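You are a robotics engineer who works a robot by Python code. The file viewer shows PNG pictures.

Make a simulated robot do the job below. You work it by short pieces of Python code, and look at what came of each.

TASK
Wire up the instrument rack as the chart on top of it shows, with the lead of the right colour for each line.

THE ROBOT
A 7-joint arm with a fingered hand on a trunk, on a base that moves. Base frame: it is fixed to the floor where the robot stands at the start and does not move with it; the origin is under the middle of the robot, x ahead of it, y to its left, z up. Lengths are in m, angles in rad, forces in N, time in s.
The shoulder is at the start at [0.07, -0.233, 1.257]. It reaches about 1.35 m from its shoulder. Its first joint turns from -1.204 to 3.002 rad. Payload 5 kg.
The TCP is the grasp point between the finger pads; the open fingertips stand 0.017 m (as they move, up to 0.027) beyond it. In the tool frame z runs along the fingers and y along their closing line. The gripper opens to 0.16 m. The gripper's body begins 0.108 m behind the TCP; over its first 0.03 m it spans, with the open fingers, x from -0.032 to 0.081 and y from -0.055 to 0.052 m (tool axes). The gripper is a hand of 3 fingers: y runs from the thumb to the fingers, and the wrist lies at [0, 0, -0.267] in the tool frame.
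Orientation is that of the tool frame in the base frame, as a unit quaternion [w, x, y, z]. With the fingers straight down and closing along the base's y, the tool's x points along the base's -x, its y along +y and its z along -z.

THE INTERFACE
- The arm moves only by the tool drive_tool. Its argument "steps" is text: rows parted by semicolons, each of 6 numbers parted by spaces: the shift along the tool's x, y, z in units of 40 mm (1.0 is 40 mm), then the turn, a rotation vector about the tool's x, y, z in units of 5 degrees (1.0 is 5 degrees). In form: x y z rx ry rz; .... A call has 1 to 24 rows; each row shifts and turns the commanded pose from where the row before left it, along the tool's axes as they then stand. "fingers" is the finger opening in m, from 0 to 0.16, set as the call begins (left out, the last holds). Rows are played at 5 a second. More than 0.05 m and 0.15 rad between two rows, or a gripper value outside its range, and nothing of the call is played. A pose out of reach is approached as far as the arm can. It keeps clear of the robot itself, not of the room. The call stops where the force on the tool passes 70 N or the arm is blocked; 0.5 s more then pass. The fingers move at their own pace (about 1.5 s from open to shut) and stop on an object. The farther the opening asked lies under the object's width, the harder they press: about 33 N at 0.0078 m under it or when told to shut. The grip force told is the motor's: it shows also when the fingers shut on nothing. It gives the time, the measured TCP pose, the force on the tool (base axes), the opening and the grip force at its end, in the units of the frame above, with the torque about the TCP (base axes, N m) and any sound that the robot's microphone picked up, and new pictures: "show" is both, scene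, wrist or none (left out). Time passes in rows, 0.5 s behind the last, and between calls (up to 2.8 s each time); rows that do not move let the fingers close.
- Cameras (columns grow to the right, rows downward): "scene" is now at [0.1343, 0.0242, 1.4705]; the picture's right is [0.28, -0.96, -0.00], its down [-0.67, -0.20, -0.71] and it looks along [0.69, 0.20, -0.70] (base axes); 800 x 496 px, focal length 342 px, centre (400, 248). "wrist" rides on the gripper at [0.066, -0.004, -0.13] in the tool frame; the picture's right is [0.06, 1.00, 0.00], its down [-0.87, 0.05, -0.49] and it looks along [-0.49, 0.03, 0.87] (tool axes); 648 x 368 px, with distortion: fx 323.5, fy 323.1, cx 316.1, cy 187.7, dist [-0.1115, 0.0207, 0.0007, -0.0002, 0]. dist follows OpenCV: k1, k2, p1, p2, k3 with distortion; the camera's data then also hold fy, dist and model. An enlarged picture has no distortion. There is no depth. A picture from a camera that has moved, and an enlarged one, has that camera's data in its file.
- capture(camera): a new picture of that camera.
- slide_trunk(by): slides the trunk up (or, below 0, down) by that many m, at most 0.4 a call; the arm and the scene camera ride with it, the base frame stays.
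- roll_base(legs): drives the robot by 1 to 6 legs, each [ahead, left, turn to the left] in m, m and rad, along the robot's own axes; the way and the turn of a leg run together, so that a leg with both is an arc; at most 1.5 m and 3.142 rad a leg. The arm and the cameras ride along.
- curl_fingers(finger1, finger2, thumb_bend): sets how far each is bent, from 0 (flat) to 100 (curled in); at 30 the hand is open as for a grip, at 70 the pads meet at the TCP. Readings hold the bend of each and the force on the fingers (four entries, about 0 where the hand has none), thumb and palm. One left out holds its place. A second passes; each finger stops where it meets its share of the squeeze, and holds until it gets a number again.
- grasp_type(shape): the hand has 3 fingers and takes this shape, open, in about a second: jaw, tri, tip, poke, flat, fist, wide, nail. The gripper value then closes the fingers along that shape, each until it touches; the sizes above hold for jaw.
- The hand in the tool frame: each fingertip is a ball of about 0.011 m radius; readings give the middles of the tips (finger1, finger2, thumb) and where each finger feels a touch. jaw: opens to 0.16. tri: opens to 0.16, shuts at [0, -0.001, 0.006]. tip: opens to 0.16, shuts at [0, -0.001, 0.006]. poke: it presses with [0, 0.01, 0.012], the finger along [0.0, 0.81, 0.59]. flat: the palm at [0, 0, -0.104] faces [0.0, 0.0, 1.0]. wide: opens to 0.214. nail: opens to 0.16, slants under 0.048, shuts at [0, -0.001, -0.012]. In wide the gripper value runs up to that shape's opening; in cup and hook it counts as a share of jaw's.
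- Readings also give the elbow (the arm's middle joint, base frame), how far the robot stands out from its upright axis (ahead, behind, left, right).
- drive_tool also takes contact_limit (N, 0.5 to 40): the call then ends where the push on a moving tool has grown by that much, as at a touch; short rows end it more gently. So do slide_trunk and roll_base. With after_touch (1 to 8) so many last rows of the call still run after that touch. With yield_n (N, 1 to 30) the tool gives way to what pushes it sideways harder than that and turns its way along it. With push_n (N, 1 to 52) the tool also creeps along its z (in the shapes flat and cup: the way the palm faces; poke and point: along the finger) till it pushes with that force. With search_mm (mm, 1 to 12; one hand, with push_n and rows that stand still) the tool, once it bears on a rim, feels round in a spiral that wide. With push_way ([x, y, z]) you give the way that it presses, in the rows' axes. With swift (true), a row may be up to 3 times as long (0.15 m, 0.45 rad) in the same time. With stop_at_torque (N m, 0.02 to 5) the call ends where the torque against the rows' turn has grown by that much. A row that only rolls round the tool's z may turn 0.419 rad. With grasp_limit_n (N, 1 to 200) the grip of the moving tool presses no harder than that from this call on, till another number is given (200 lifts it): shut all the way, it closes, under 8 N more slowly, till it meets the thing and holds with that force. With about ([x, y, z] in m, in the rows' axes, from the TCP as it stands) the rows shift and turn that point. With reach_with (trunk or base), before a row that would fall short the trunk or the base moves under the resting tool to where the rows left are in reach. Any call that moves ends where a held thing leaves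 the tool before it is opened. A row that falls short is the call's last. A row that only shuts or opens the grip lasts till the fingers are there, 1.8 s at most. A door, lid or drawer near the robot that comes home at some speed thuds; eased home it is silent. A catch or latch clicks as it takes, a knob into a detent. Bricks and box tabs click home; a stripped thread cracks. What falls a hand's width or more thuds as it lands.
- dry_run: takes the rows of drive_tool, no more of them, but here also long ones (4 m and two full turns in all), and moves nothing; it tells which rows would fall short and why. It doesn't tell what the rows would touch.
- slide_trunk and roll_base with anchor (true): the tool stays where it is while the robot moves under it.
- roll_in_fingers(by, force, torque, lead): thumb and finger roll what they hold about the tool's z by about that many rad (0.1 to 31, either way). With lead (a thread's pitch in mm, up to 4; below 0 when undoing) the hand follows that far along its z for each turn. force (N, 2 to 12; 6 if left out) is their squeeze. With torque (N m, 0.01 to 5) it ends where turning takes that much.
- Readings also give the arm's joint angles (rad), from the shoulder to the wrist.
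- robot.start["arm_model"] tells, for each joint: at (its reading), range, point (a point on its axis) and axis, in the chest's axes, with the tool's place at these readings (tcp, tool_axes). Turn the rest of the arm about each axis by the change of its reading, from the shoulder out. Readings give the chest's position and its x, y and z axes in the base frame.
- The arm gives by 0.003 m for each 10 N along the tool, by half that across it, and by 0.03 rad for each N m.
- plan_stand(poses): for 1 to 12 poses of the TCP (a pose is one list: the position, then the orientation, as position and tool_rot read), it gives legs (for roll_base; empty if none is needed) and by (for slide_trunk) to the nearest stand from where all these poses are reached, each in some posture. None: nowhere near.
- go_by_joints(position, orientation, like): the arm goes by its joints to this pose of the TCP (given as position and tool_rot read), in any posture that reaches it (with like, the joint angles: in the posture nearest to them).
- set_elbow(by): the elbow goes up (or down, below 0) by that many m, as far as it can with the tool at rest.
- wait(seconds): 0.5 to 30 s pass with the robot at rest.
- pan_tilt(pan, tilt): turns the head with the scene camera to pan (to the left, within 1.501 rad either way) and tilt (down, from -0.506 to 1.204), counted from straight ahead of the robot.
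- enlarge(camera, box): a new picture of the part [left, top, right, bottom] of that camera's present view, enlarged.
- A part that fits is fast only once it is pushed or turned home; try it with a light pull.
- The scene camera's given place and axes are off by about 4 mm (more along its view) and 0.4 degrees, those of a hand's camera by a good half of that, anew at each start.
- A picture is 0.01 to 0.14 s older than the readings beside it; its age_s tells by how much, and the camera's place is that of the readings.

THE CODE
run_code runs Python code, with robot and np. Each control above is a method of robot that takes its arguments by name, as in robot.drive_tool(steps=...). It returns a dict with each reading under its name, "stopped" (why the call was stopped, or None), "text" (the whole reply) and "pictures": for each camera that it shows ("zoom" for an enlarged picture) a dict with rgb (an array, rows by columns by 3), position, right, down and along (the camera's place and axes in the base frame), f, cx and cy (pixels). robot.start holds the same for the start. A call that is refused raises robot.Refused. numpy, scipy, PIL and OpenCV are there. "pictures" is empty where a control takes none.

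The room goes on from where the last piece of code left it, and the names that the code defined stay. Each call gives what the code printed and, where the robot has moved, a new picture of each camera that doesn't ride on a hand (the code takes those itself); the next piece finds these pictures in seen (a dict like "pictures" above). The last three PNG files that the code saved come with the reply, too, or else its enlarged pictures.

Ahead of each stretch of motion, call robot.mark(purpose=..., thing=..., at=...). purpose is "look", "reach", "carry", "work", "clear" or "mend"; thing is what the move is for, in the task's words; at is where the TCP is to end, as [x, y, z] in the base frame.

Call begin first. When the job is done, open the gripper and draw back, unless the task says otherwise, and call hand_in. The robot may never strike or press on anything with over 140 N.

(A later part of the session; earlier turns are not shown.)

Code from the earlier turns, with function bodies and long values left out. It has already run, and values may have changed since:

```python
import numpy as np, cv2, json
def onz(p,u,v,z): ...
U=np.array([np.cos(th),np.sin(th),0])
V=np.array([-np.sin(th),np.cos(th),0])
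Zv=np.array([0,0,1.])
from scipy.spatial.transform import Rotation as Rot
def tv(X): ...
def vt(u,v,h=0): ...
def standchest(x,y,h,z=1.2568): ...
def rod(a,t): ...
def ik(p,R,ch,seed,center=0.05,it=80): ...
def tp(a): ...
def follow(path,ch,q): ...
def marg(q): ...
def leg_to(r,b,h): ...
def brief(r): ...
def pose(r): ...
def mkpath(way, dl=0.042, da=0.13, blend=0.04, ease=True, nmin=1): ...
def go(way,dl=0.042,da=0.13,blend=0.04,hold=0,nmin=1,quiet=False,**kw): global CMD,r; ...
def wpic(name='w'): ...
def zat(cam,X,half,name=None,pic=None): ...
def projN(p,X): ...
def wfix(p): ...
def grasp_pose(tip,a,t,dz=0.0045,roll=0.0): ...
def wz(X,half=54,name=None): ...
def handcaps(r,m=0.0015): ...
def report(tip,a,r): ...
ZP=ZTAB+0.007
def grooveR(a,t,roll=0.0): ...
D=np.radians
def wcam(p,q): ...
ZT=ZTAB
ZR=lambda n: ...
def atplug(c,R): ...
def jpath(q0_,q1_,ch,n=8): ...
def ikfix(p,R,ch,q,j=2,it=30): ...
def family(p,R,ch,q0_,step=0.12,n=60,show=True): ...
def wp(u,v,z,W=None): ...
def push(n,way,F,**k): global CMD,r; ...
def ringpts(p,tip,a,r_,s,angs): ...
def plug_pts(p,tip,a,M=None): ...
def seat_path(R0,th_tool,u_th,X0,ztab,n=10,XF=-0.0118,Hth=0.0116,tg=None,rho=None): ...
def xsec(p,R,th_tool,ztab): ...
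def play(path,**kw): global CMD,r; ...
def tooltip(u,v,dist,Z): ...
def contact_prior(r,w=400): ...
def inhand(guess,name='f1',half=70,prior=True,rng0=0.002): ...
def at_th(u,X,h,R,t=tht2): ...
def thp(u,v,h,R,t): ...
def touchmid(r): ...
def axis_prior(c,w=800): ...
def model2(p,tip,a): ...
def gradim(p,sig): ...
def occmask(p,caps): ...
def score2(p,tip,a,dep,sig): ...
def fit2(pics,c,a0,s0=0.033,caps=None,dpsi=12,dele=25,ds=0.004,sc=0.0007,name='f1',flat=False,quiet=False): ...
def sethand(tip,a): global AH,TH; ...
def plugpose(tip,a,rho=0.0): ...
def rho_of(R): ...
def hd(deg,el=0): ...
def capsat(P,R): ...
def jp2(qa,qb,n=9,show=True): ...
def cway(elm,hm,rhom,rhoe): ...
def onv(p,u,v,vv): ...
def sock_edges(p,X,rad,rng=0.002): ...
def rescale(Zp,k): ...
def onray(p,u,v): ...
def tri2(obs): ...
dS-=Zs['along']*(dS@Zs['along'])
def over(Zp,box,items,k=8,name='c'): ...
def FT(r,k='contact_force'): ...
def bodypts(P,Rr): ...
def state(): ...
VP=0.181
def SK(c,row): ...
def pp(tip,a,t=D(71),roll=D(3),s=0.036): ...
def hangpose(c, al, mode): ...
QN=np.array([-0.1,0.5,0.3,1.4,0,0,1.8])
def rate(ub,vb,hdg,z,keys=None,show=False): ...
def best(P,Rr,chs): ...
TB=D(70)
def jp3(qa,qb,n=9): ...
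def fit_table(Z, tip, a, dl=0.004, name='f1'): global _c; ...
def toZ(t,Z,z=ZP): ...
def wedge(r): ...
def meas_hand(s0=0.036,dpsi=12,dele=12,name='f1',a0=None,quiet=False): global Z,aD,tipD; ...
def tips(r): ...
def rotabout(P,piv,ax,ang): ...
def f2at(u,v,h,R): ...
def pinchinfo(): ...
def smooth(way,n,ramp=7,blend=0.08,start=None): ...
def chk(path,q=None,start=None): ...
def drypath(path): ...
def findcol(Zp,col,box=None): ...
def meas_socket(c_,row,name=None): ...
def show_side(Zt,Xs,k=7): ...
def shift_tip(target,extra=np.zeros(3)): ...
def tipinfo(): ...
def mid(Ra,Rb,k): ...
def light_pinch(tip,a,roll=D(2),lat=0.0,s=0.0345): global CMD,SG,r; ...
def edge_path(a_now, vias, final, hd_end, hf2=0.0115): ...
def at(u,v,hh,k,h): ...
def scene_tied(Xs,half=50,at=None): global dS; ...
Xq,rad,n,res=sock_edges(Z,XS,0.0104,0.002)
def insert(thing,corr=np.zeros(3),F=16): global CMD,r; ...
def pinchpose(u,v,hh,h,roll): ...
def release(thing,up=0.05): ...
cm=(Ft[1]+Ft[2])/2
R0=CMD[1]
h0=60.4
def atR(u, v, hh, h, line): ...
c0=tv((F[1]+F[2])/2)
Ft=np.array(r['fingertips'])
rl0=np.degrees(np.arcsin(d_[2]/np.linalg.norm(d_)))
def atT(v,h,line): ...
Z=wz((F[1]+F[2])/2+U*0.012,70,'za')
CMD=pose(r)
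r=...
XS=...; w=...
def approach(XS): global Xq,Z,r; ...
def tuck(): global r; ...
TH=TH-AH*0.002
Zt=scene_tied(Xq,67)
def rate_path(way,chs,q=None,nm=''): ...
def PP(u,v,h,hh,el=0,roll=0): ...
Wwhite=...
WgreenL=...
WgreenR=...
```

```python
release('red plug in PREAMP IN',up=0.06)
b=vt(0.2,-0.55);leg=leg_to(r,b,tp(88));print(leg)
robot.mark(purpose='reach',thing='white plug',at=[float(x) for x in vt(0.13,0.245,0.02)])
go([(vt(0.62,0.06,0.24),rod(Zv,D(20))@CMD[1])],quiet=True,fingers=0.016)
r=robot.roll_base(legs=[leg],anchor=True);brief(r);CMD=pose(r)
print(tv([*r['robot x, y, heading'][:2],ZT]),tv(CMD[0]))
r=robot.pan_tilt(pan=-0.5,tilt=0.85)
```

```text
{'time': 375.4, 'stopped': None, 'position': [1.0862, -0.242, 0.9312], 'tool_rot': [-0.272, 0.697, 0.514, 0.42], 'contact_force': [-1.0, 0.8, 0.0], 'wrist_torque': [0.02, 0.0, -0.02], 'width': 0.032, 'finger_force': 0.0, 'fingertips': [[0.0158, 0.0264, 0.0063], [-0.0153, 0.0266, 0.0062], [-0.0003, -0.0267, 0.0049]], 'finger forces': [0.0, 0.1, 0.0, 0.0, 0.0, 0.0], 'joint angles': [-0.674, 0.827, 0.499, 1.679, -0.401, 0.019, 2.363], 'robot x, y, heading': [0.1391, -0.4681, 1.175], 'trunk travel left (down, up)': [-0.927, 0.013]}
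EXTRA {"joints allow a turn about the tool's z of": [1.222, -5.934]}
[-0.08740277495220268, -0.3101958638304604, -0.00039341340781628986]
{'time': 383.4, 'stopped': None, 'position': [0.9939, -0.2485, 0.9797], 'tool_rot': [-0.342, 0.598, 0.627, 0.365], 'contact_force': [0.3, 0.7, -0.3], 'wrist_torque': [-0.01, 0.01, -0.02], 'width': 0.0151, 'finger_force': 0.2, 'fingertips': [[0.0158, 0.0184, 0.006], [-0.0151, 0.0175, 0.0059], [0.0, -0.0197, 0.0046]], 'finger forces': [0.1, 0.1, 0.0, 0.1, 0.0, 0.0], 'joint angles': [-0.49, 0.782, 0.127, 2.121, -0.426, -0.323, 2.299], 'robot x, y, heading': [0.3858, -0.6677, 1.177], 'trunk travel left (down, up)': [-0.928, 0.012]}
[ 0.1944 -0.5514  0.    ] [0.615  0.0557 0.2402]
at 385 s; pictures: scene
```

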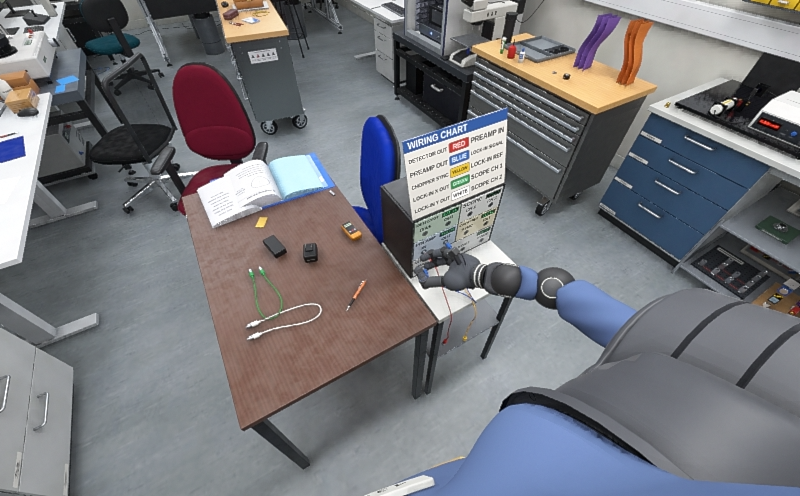

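```python
Zp=zat('scene',vt(0.2,0.33,0),90,'zs');Zr=zat('scene',vt(0.84,0.181,0.13),80,'zb');Zh=zat('scene',vt(0.78,-0.02,-0.15),80,'za')
for key in ((0,2),(1,2),(2,2),(3,2),(2,1),(3,1),(3,0)):
    Xq,rad,n,res=sock_edges(Zr,SK(*key)-dS,0.0105,0.008);print(key,((tv(Xq)-tv(SK(*key)))*1e3).round(1),round(rad,5),n)
print('dS',dS@np.column_stack([U,V,Zv]))
```

```text
(0, 2) [-10.1   1.8  -2.4] 0.0107 45
(1, 2) [-9.9  1.8 -2.4] 0.01059 43
(2, 2) [-9.3  1.8 -2.7] 0.01044 41
(3, 2) [-9.1  1.8 -2.7] 0.01048 37
(2, 1) [-9.5  1.8 -3.2] 0.01065 44
(3, 1) [-8.9  1.8 -3.6] 0.0105 46
(3, 0) [-9.3  1.8 -4. ] 0.01071 37
dS [ 0.0132 -0.0018 -0.002 ]
at 385 s; pictures: zs.png, zb.png, za.png
```

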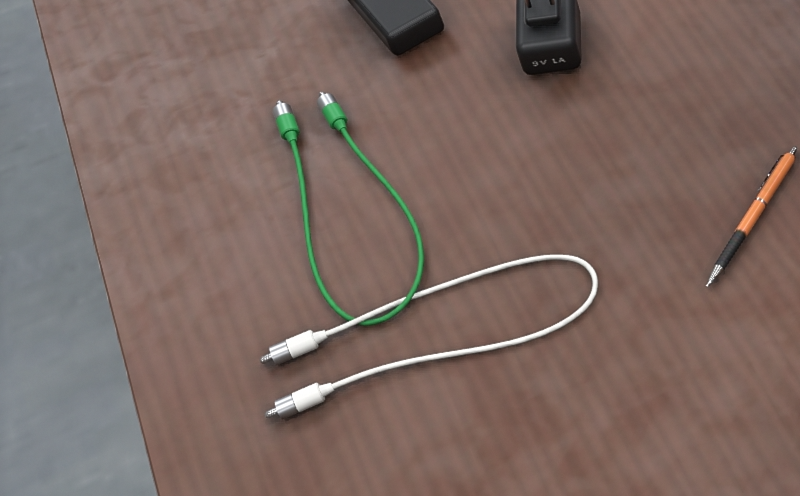

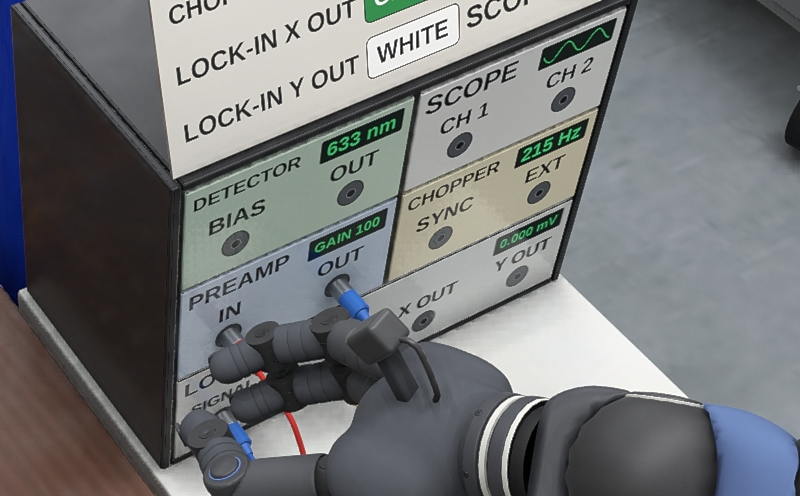

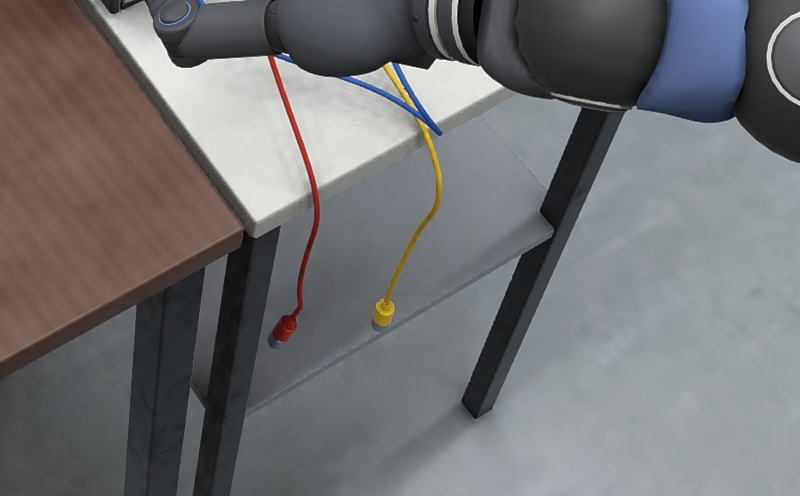

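```python
dS=U*0.0095-V*0.0018+Zv*0.0027
Zp2=dict(Zp,position=Zp['position']+dS)
def tip_dir(Zp2,t_,b_):
    A_=onz(Zp2,*t_,ZP);B_=onz(Zp2,*b_,ZP);d=A_-B_;print(tv(A_),'%.0f'%np.degrees(np.arctan2(d@V,d@U)),round(np.linalg.norm(d),4));return A_,d/np.linalg.norm(d)
tipW,aW=tip_dir(Zp2,(266,413),(335,386));tipW1,aW1=tip_dir(Zp2,(261,360),(328,334));tip_dir(Zp2,(324,92),(344,131));tip_dir(Zp2,(280,100),(293,143))
SG=0.0345;pg,Rg=grasp_pose(tipW,aW,TB,dz=0.005,roll=D(1))
way=[(vt(0.38,0.17,0.19),mid(CMD[1],Rg,0.55)),(pg+Zv*0.07-aW*0.015,Rg),(pg+Zv*0.017-aW*0.003,Rg)]
path=mkpath([CMD]+way,0.04,0.12,0.04);chk(path)
if drypath(path):
    go(way,dl=0.04,da=0.12,blend=0.04,hold=1,quiet=True);print(r['joint angles'])
    w=wpic('w');Z=wz(tipW-aW*0.024,70,'za');tipW,aW=fit_table(Z,tipW,aW,dl=0.006);report(tipW,aW,r)
```

```text
[0.085  0.2419 0.007 ] 175 0.0485
[0.0924 0.2861 0.007 ] 176 0.0483
[0.2001 0.5114 0.007 ] 94 0.0492
[0.166  0.5217 0.007 ] 87 0.0503
  max err 0.0000 min marg 0.42 end q [ 0.64  0.31 -0.97  0.92 -0.88  0.45  1.27]
  dry: every row is in reach
[0.6, 0.293, -0.862, 0.916, -0.963, 0.386, 1.203]
plug tip [0.5665 0.1113 0.7474] psi 157.3 el 0.0 n 49 med res px 0.39 
table fit [0.088  0.2412 0.0079] head 178.0
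f1 s 25.9 right 6.0 up 46.1 | f2 s 36.2 right 17.6 up 19.3 | th s 36.1 right -22.5 up 18.1 |
at 389 s; pictures: scene, w.png, za.png, f1.png
```

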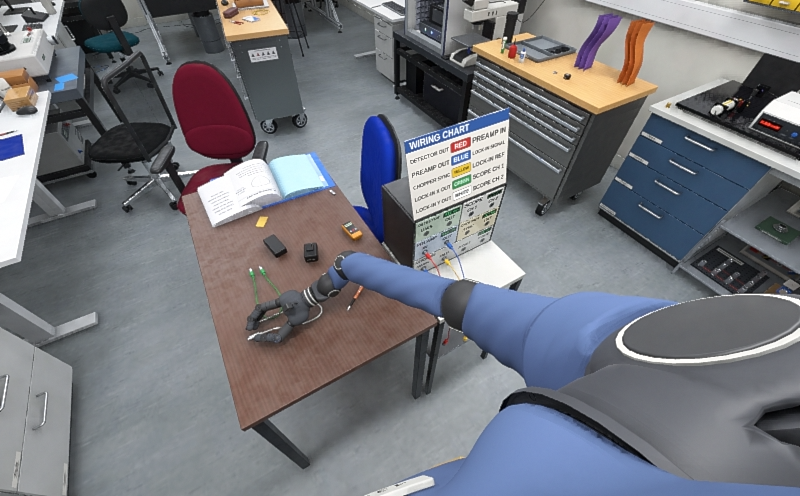

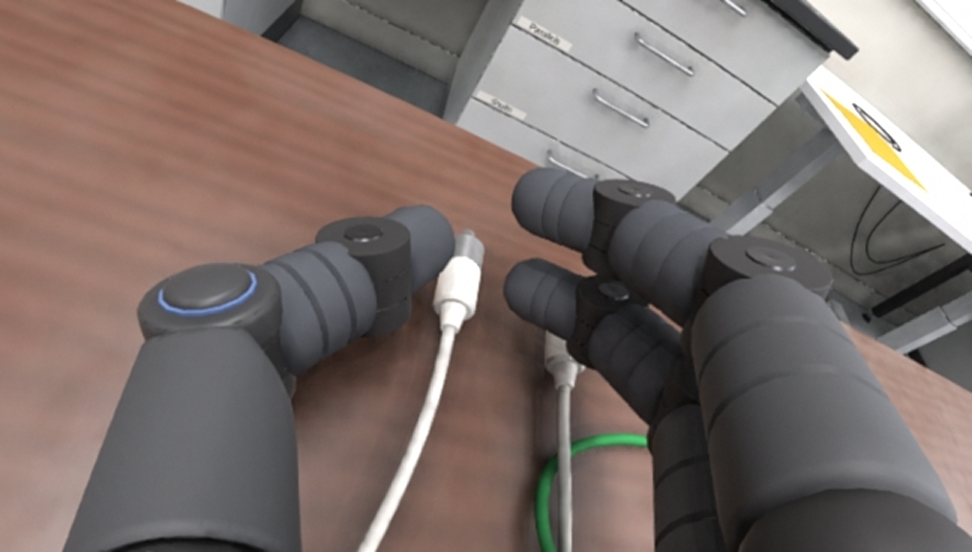

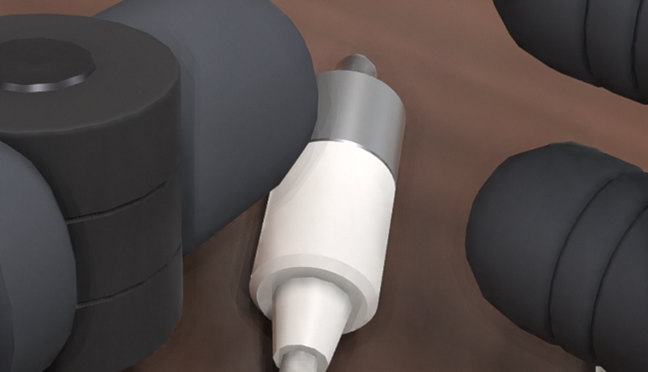

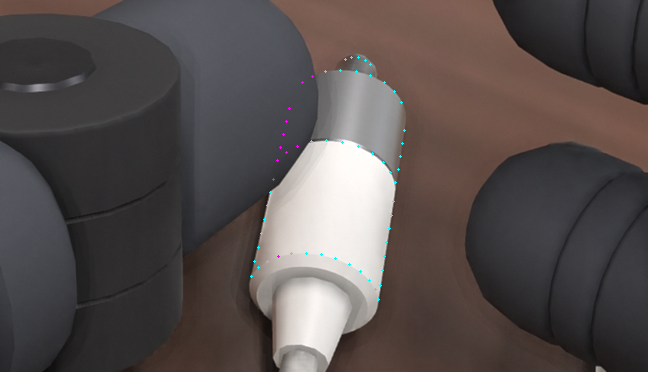

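```python
tipW=toZ(tipW-aW*0.02,Z)+aW*0.02
light_pinch(tipW,aW,s=0.035,lat=-0.001)
Z=wz(tipW-aW*0.024,70,'za');tipW,aW=fit_table(Z,tipW,aW,dl=0.003);report(tipW,aW,r)
```

```text
f1 s 23.7 right 7.4 up 33.6 | f2 s 33.5 right 19.0 up 6.6 | th s 35.5 right -21.1 up 6.2 | 
[-0.7 -2.2  5.2] [0.0, 0.1, 0.0, 0.1, 5.2, 0.0]
f1 s 24.2 right 7.3 up 32.4 | f2 s 32.6 right 16.8 up 3.3 | th s 34.9 right -14.6 up 7.6 | 
bend [66.0, 67.0, 69.0] f2 [0.1203 0.2572 0.0103] th [0.1215 0.2257 0.0146] forces [0.0, 5.5, 0.0, 0.0, 2.6, 0.0] [-0.4  0.2  3.5]
  touches [None, array([0.1164, 0.2521, 0.0047]), array([0.1205, 0.2357, 0.0107])]
  wedge 37  touch dist 0.0180 tip dist 0.0318
plug tip [0.5659 0.1107 0.7465] psi 163.2 el 0.0 n 33 med res px 0.87 
table fit [0.0877 0.2404 0.007 ] head -176.1
f1 s 24.4 right 5.9 up 32.4 | f2 s 33.7 right 14.5 up 3.3 | th s 32.7 right -17.0 up 7.6 |
at 392 s; pictures: scene, za.png, f1.png
```

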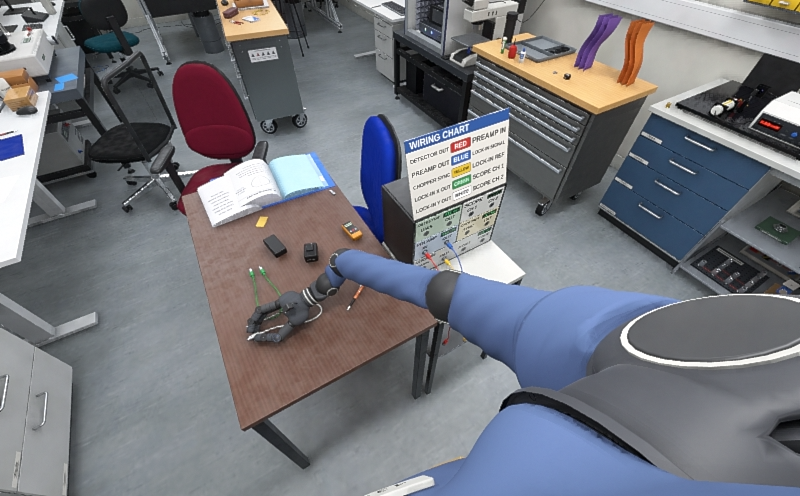

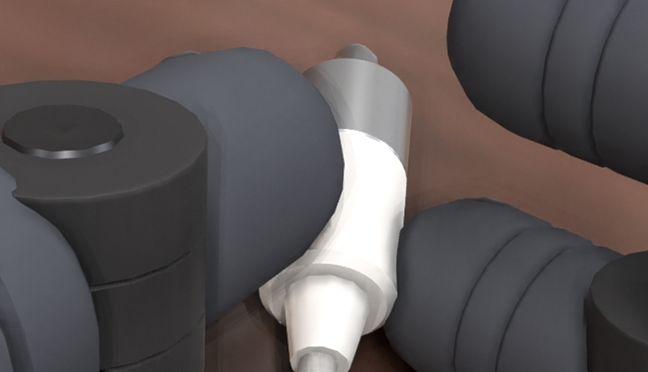

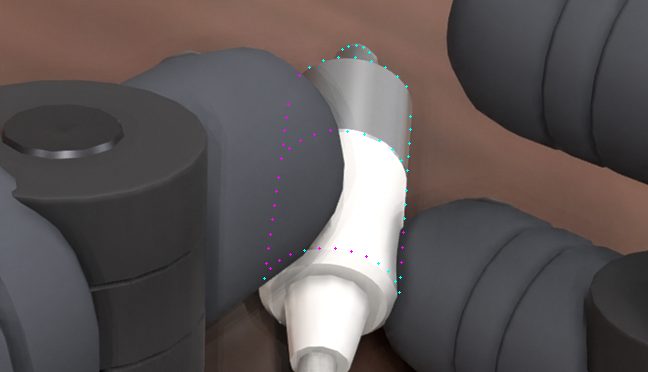

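```python
def setup_atR(a):
    global Ft,cm,R0,h0,rl0,c0
    Ft=np.array(r['fingertips']);cm=(Ft[1]+Ft[2])/2;R0=CMD[1];h0=np.degrees(np.arctan2(a@V,a@U))%360
    F=tips(r);d_=F[1]-F[2];rl0=np.degrees(np.arcsin(d_[2]/np.linalg.norm(d_)));c0=tv((F[1]+F[2])/2);print('line',rl0,'centre',c0,'heading',h0)
CMD=(pose(r)[0],CMD[1]);setup_atR(aW)
way=[atR(c0[0]+0.001,c0[1]-0.004,h0,0.017,-3),atR(0.15,0.1,180,0.018,0),atR(0.17,-0.002,177,0.017,2)]
p1,m1=smooth(way,13,ramp=3,blend=0.012);print(m1);chk(p1)
if drypath(p1):
    robot.mark(purpose='carry',thing='white plug',at=[float(x) for x in way[-1][0]])
    play(p1+[p1[-1]]);pinchinfo();w=wpic('w')
```

```text
line -7.797534522408027 centre [0.1209 0.2414 0.0125] heading 183.90759694393796
0.5346284467432346
  max err 0.0000 min marg 0.49 end q [ 0.17  0.61 -0.89  1.57 -0.57  0.25  1.23]
  dry: every row is in reach
{'time': 395.6, 'stopped': None, 'position': [0.5571, -0.1524, 0.765], 'tool_rot': [-0.489, -0.011, 0.813, 0.317], 'contact_force': [0.0, 0.5, -0.9], 'wrist_torque': [0.02, -0.01, 0.0], 'width': 0.0221, 'finger_force': 2.3, 'fingertips': [[0.0158, 0.0184, 0.006], [-0.0159, 0.0113, 0.005], [-0.0007, -0.0156, 0.0035]], 'finger forces': [0.0, 2.7, 0.0, 0.0, 2.8, 0.0], 'joint angles': [0.101, 0.55, -0.731, 1.56, -0.714, 0.208, 1.15], 'robot x, y, heading': [0.3857, -0.6676, 1.177], 'trunk travel left (down, up)': [-0.928, 0.012]}
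EXTRA {'touch': [None, [-0.014, 0.0023, 0.0058], [-0.0069, -0.0091, 0.0055]], "joints allow a turn about the tool's z of": [2.094, -4.887]}
bend [66.0, 70.0, 67.0] f2 [0.1736 0.0095 0.0173] th [ 0.1696 -0.0211  0.0156] forces [0.0, 2.7, 0.0, 0.0, 2.8, 0.0] [-0.2  0.5 -0.9]
  touches [None, array([0.1723, 0.0011, 0.0138]), array([ 0.17  , -0.0121,  0.0135])]
  wedge 18  touch dist 0.0134 tip dist 0.0309
at 396 s; pictures: scene, w.png
```

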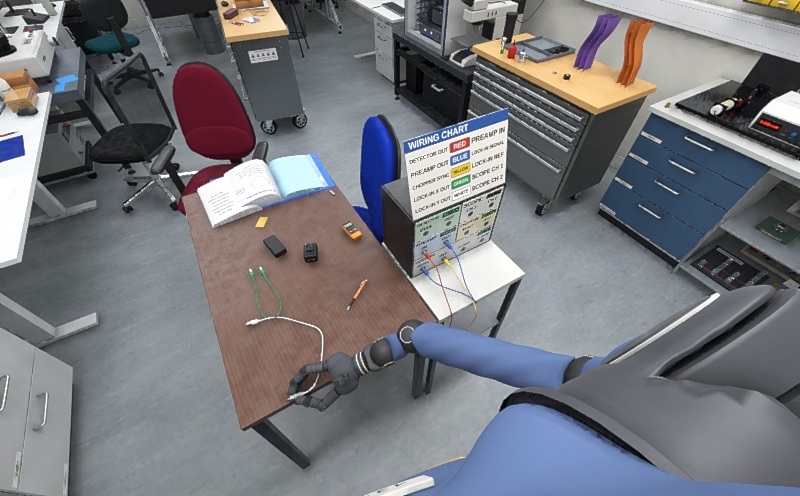

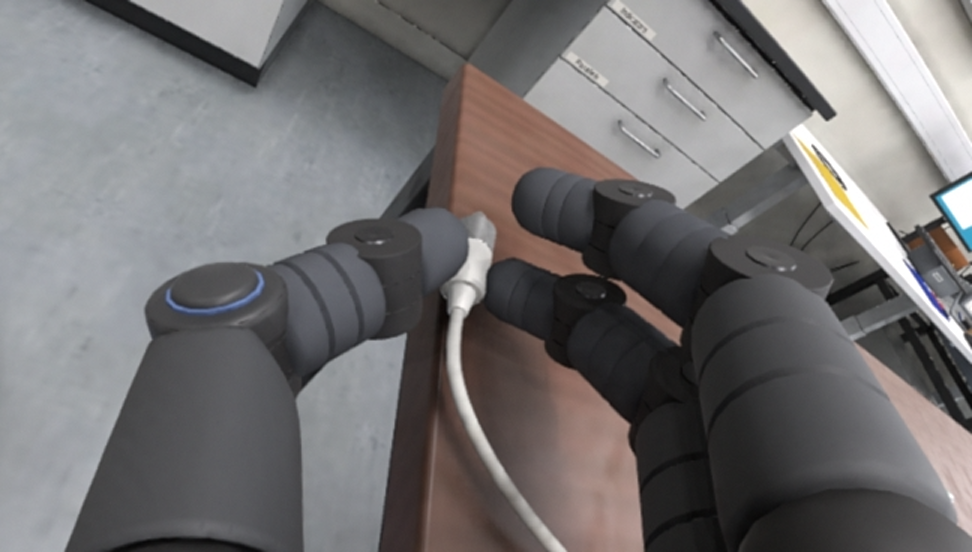

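```python
Wn=wfix(w);print('edge',[tv(wp(a,b,ZT)).round(4) for a,b in ((466,68),(451,195),(438,400),(424,545))])
c=touchmid(r);Z=wz(c+hd(177)*0.012,70,'za')
tipD,aD=fit2([Z],c-Zv*0.002,hd(177),s0=0.033,caps=handcaps(r,-0.002),dpsi=12,dele=14,ds=0.004,sc=0.001,name='f1');report(tipD,aD,r)
Ze=wz(vt(0.215,-0.006,0),60,'zb')
```

```text
edge [array([ 0.0155, -0.0059,  0.    ]), array([ 0.122 , -0.0072,  0.    ]), array([ 0.2086, -0.005 ,  0.    ]), array([ 0.2472, -0.0056,  0.    ])]
fit: tv [ 0.1417 -0.0024  0.0139] head 172.7 el 3.1 s 29.6 off -0.6 0.7 n 40 res 0.54 sd deg [0.2 0.3]
f1 s 16.9 right 5.0 up 32.7 | f2 s 29.9 right 15.8 up 5.0 | th s 29.9 right -15.1 up 3.3 |
at 396 s; pictures: za.png, f1.png, zb.png
```

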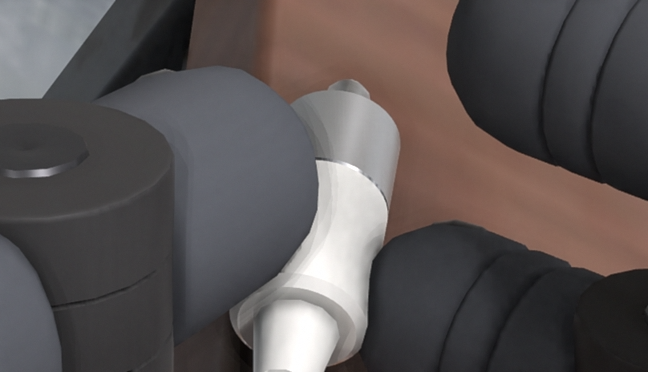

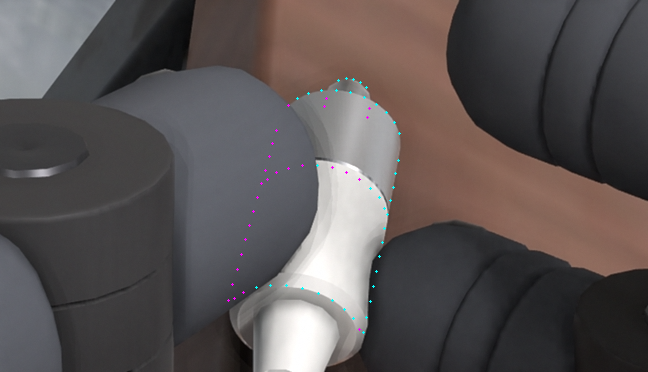

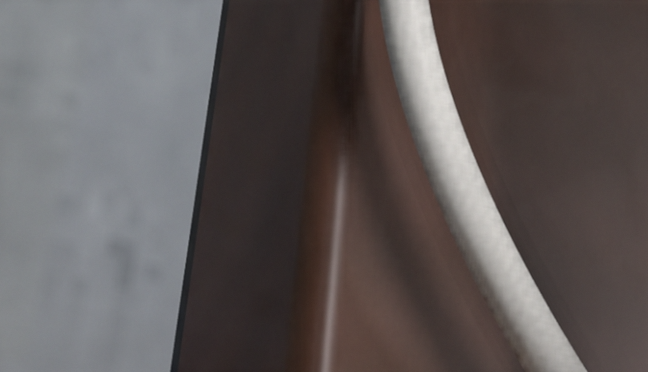

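```python
setup_atR(aD);off=CMD[0]-pose(r)[0];print(off*1e3)
W=[atR(c0[0],-0.003,176,0.0115,7),atR(c0[0],-0.003,177,0.0063,16.5)];W=[(a+off,b) for a,b in W]
for P,Rr in W:print(tv(P-off+Rr@Ft[1]),tv(P-off+Rr@Ft[2]))
def go_on(W,tries=3,**k):
    # go on after false 'held thing left' stops
    global CMD
    for i in range(tries):
        go(W,quiet=True,**k);print(r['stopped'])
        if not(r['stopped'] and 'held thing' in r['stopped']):break
        if not('touch' in r and r['touch'][1] and r['touch'][2]):break
        W=[(W[-1][0]-(off if i==0 else 0),W[-1][1])]
        if np.linalg.norm(W[0][0]-CMD[0])<0.0008 and Rot.from_matrix(W[0][1].T@CMD[1]).magnitude()<0.02:break
go_on(W,dl=0.003,da=0.04,blend=0,hold=1,contact_limit=14);pinchinfo()
```

```text
line 3.134844603876951 centre [ 0.1716 -0.0058  0.0165] heading 172.74051023686607
[ 0.688   0.4988 -0.9518]
[0.1728 0.0123 0.0134] [ 0.1705 -0.0183  0.0096]
[0.1725 0.0118 0.0107] [ 0.1708 -0.0178  0.0019]
stopped in row 9: the held thing left the tool; the commanded pose is now the measured one
None
bend [66.0, 68.0, 68.0] f2 [0.1721 0.0139 0.0138] th [ 0.1719 -0.0162  0.0043] forces [0.1, 3.8, 0.1, 0.0, 4.2, 0.0] [-0.  -1.1 -0.2]
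  touches [None, array([0.1725, 0.0062, 0.0116]), array([ 0.1712, -0.0071,  0.0073])]
  wedge 1  touch dist 0.0141 tip dist 0.0315
at 399 s; pictures: scene
```

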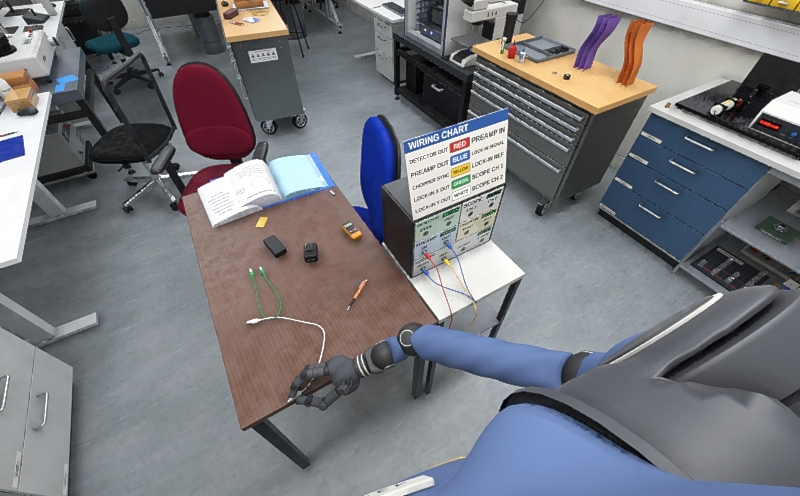

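```python
CMD=(pose(r)[0],CMD[1]);F=tips(r);c=(F[1]+F[2])/2
P2=rotabout(CMD,c,hd(177),D(10));P2=rotabout(P2,c,Zv,D(-5))
go([(CMD[0]+Zv*0.016-V*0.001,CMD[1]),(P2[0]+Zv*0.036+V*0.03,P2[1])],dl=0.012,da=0.07,blend=0.005,quiet=True,grasp_limit_n=33);print(r['stopped']);pinchinfo()
if wedge(r)[0]<10:
    r=robot.curl_fingers(finger2=80,thumb_bend=76);pinchinfo();print(r['fingertips'])
    meas_hand(a0=hd(178,3),s0=0.033,dpsi=14,dele=14)
```

```text
None
bend [66.0, 68.0, 68.0] f2 [0.171  0.0427 0.0455] th [0.1694 0.0115 0.0425] forces [0.0, 5.1, 0.0, 0.1, 5.1, 0.0] [0.3 0.6 0. ]
  touches [None, array([0.1724, 0.0339, 0.0463]), array([0.1691, 0.0207, 0.0444])]
  wedge 9  touch dist 0.0138 tip dist 0.0313
bend [66.0, 67.0, 71.0] f2 [0.1715 0.0448 0.0463] th [0.169  0.0162 0.0457] forces [0.0, 17.5, 0.0, 0.0, 17.8, 0.0] [ 0.1  0.6 -0.4]
  touches [None, array([0.172 , 0.0369, 0.047 ]), array([0.17  , 0.0249, 0.0467])]
  wedge 8  touch dist 0.0122 tip dist 0.0288
[[0.0158, 0.0184, 0.006], [-0.0152, 0.016, 0.007], [0.0004, -0.0079, 0.0032]]
fit: tv [0.1364 0.032  0.0515] head -177.2 el 5.7 s 35.4 off 2.4 0.3 n 45 res 0.50 sd deg [0.2 0.2]
f1 s 21.7 right -2.9 up 22.2 | f2 s 36.0 right 11.1 up -1.6 | th s 32.2 right -17.4 up -2.7 | 
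in hand mm [ 9.1643  8.5574 34.8279] [0.4882 0.02   0.8725] angle to z 29.2
half wedge 8 nail s 8.6
at 402 s; pictures: scene, za.png, f1.png
```

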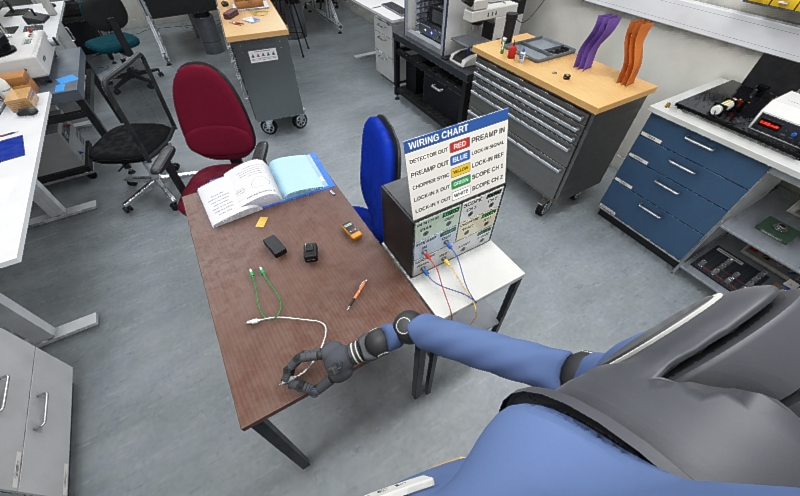

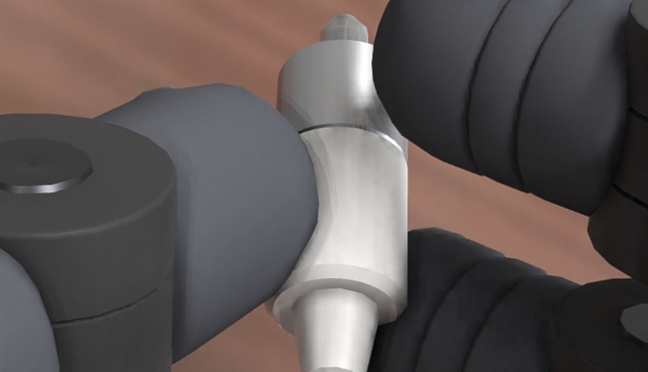

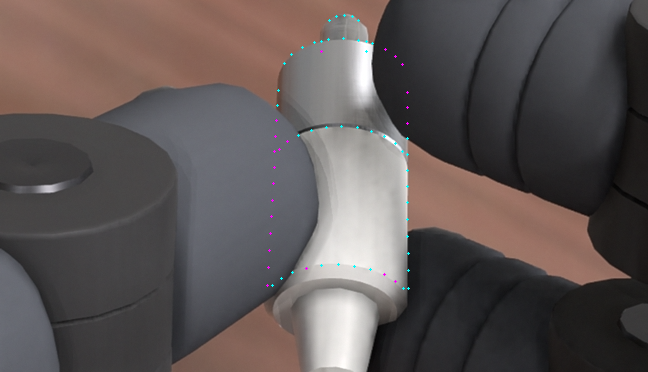

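```python
p,R=pose(r);rho0=rho_of(R);print(np.degrees(rho0))
L1=[plugpose(vt(0.13,0.2,0.24),hd(165,8),rho0*0.6),plugpose(vt(0.10,0.335,0.44),hd(150,13),rho0*0.2),plugpose(vt(0.10,0.345,0.56),hd(145,15),0)]
p1,m1=smooth(L1,24,ramp=6);print(m1);q1=chk(p1)
L2=[plugpose(vt(0.42,0.2,0.56),hd(135,15),0),plugpose(vt(0.68,0.07,0.56),hd(122,14),0),plugpose(vt(0.96,0.0,0.53),hd(100,8),0)]
p2,m2=smooth(L2,24,ramp=5,start=p1[-1]);print(m2);q2=chk(p2,q1)
L3=[plugpose(vt(0.976,-0.005,0.17),hd(90,2),0),plugpose(SK(3,0)-V*0.05+Zv*0.005,V,0)]
p3,m3=smooth(L3,22,ramp=7,start=p2[-1],blend=0.05);print(m3);q3=chk(p3,q2)
if drypath(p1+p2+p3):
    robot.mark(purpose='carry',thing='white plug to LOCK-IN Y OUT',at=[float(x) for x in p3[-1][0]])
    play(p1);pinchinfo();Zs=zat('scene',vt(0.2,0.35,0.1),160,'zs')
```

```text
-32.86481393059187
0.6681895531606268
  max err 0.0000 min marg 0.49 end q [ 0.6   0.28 -0.37  1.87 -0.97 -0.45  2.46]
0.9577609912254824
  max err 0.0000 min marg 0.23 end q [-0.53  0.73  1.14  2.02 -1.12  0.05  2.57]
0.7190659894717623
  max err 0.0000 min marg 0.35 end q [-0.11  0.4   0.67  1.29 -0.81 -0.17  1.74]
  dry: every row is in reach
{'time': 406.9, 'stopped': None, 'position': [0.6282, 0.1691, 1.2993], 'tool_rot': [-0.536, 0.352, 0.708, 0.297], 'contact_force': [-0.7, -0.3, -0.6], 'wrist_torque': [0.04, 0.01, -0.01], 'width': 0.0157, 'finger_force': 17.2, 'fingertips': [[0.0158, 0.0184, 0.006], [-0.0152, 0.016, 0.007], [0.0004, -0.0079, 0.0032]], 'finger forces': [0.0, 17.7, 0.1, 0.0, 17.5, 0.0], 'joint angles': [0.618, 0.321, -0.421, 1.885, -0.939, -0.428, 2.489], 'robot x, y, heading': [0.3857, -0.6676, 1.177], 'trunk travel left (down, up)': [-0.928, 0.012]}
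EXTRA {'touch': [None, [-0.0103, 0.0114, 0.0057], [-0.0041, -0.001, 0.0041]], "joints allow a turn about the tool's z of": [0.698, -5.934]}
bend [66.0, 67.0, 71.0] f2 [0.1322 0.3326 0.544 ] th [0.1183 0.3123 0.5591] forces [0.0, 17.7, 0.1, 0.0, 17.5, 0.0] [-0.5 -0.5 -0.6]
  touches [None, array([0.1295, 0.3286, 0.5489]), array([0.1224, 0.3181, 0.5548])]
  wedge 7  touch dist 0.0140 tip dist 0.0288
at 408 s; pictures: scene, zs.png
```

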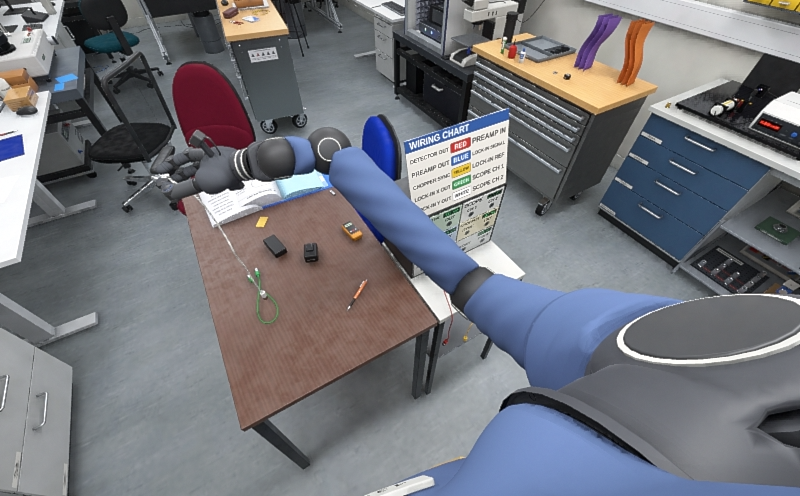

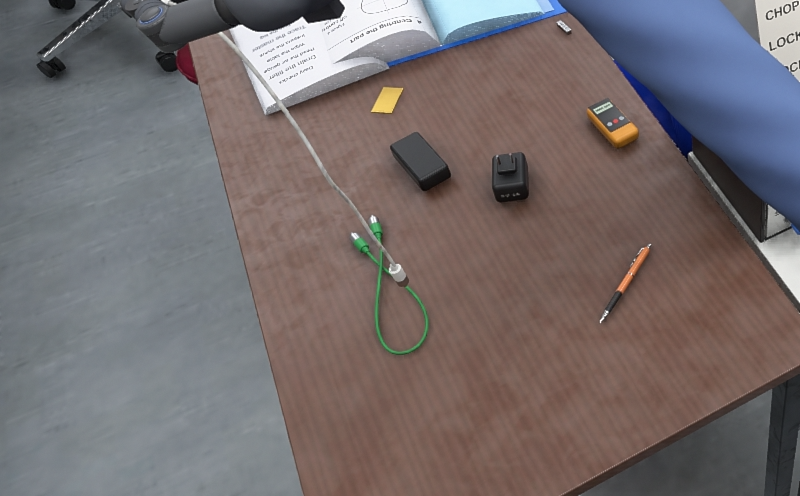

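```python
Za_=zat('scene',vt(0.18,0.38,0.0),60,'za');Zb_=zat('scene',vt(0.18,0.38,0.0),60,'zb')
```

```text
at 412 s; pictures: za.png, zb.png
```

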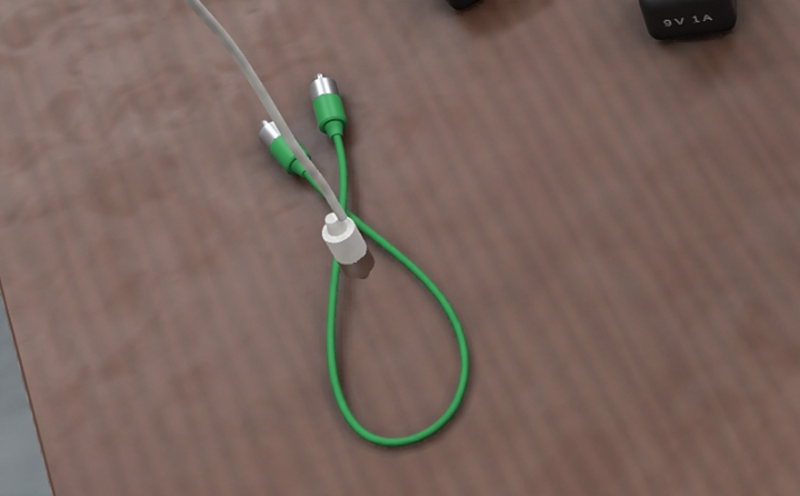

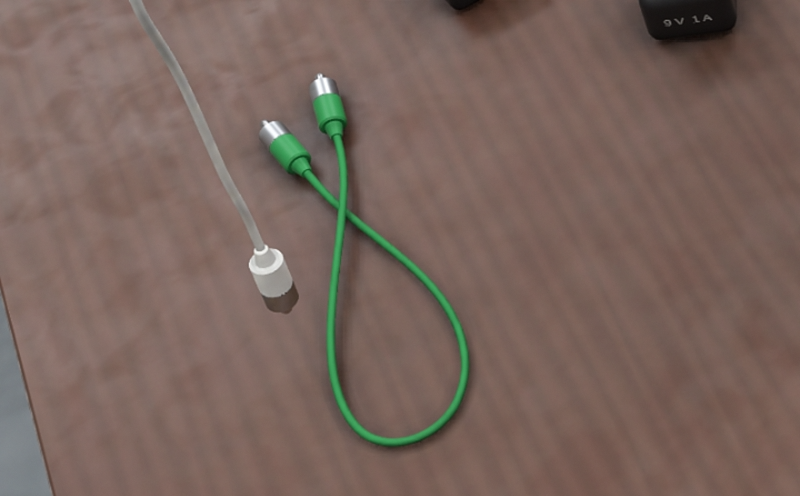

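```python
p2,m2=smooth(L2,24,ramp=5,start=CMD)
play(p2);print(r['finger forces'])
p3,m3=smooth(L3,22,ramp=7,start=CMD,blend=0.05)
play(p3+[p3[-1]]);tipinfo()
w=wpic('w');XS=meas_socket(3,0);meas_socket(2,0)
meas_hand(s0=0.035,dpsi=6,dele=8)
```

```text
{'time': 420.7, 'stopped': None, 'position': [1.2807, -0.4557, 1.2756], 'tool_rot': [-0.352, 0.626, 0.539, 0.441], 'contact_force': [0.6, 0.5, -0.1], 'wrist_torque': [0.0, 0.0, -0.01], 'width': 0.0153, 'finger_force': 18.1, 'fingertips': [[0.0158, 0.0184, 0.006], [-0.0152, 0.016, 0.007], [0.0004, -0.0079, 0.0032]], 'finger forces': [0.0, 18.0, 0.0, 0.0, 17.9, 0.0], 'joint angles': [-0.572, 0.749, 1.14, 2.032, -1.08, 0.065, 2.599], 'robot x, y, heading': [0.3857, -0.6676, 1.177], 'trunk travel left (down, up)': [-0.928, 0.012]}
EXTRA {'touch': [None, [-0.0117, 0.0111, 0.0051], [-0.0045, 0.0003, 0.0031]], "joints allow a turn about the tool's z of": [0.349, -5.76]}
[0.0, 18.0, 0.0, 0.0, 17.9, 0.0]
{'time': 426.2, 'stopped': None, 'position': [1.3362, -0.3346, 0.788], 'tool_rot': [-0.278, 0.699, 0.506, 0.422], 'contact_force': [0.0, -0.6, -0.5], 'wrist_torque': [0.0, 0.04, 0.0], 'width': 0.0152, 'finger_force': 17.8, 'fingertips': [[0.0158, 0.0184, 0.006], [-0.0152, 0.016, 0.007], [0.0004, -0.0079, 0.0032]], 'finger forces': [0.0, 17.9, 0.1, 0.0, 17.8, 0.1], 'joint angles': [-0.194, 0.501, 0.506, 1.332, -0.66, -0.079, 1.885], 'robot x, y, heading': [0.3857, -0.6676, 1.177], 'trunk travel left (down, up)': [-0.928, 0.012]}
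EXTRA {'touch': [None, [-0.0123, 0.0116, 0.005], [-0.0041, 0.0004, 0.0046]], "joints allow a turn about the tool's z of": [5.236, -5.934]}
tip [0.9738 0.1312 0.0398] F [ 0.2 -0.6 -0.5] ff [0.0, 17.9, 0.1, 0.0, 17.8, 0.1]  None 1.177
socket (3, 0) [0.9749 0.181  0.0319] rad 0.01037 n 48 vs grid mm [-1.1  0.  -1.9]
socket (2, 0) [0.8865 0.181  0.0316] rad 0.01038 n 48 vs grid mm [ 0.5 -0.  -2.2]
fit: tv [0.9728 0.131  0.0387] head 88.5 el 0.6 s 35.1 off -2.1 -0.5 n 41 res 0.52 sd deg [0.2 0.3]
f1 s 21.0 right 11.1 up 21.6 | f2 s 35.7 right 10.4 up -5.8 | th s 32.3 right -14.2 up 8.7 | 
in hand mm [ 8.1841  7.4917 35.2288] [0.4972 0.0468 0.8664] angle to z 30.0
half wedge 7 nail s 8.0
at 426 s; pictures: scene, w.png, za.png, f1.png
```

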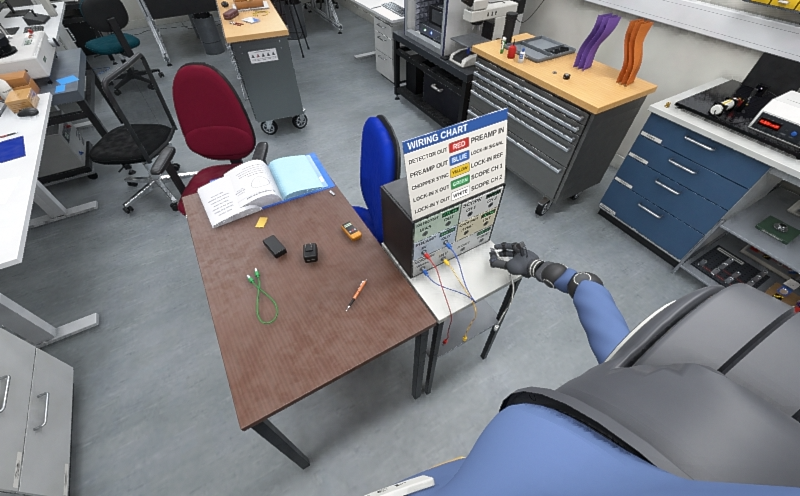

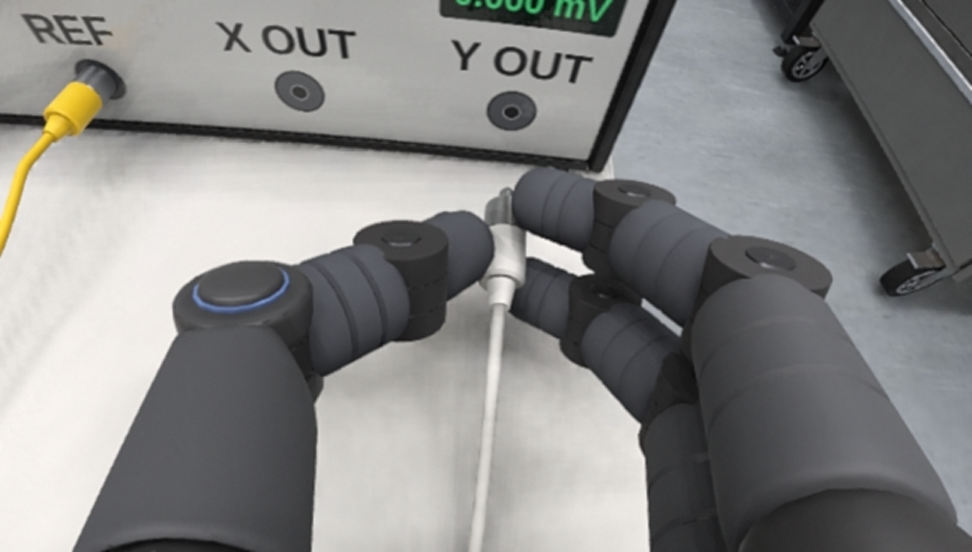

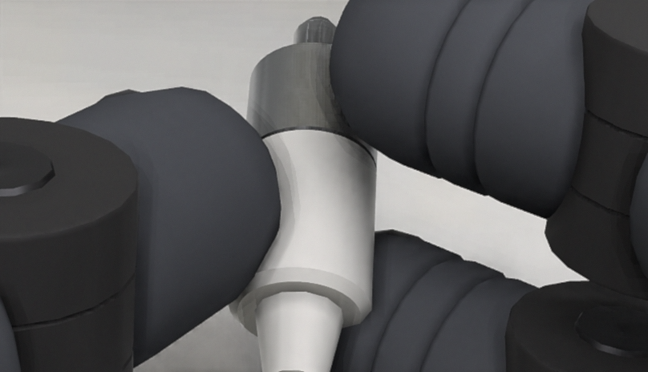

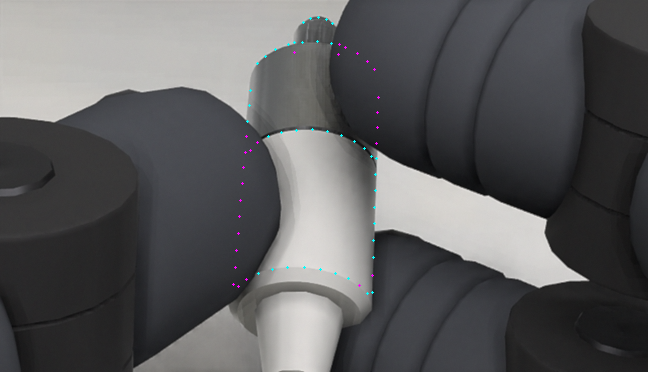

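```python
import inspect
robot.mark(purpose='carry',thing='white plug to LOCK-IN Y OUT',at=[float(x) for x in shift_tip(XS-V*0.011)[0]])
approach(XS); tuck(); Zt=scene_tied(Xq,67); show_side(Zt,Xq,k=9)
```

```text
tip [0.9759 0.1696 0.0317] F [0.3 1.  0.1] ff [0.1, 17.9, 0.1, 0.0, 17.8, 0.0]  None 1.177
socket now [0.9766 0.181  0.0338] 0.010329661693426327 40 socket-tip mm [ 0.8 11.4  2.1]
[[0.0154, 0.0043, 0.0012], [-0.0152, 0.016, 0.007], [0.0004, -0.0079, 0.0032]] [0.1, 17.5, 0.0, 0.1, 19.2, 0.0]
scene tie [-0.2  0.1  1.6] 0.01064 48
at 429 s; pictures: scene, d.png, zs.png, c.png
```

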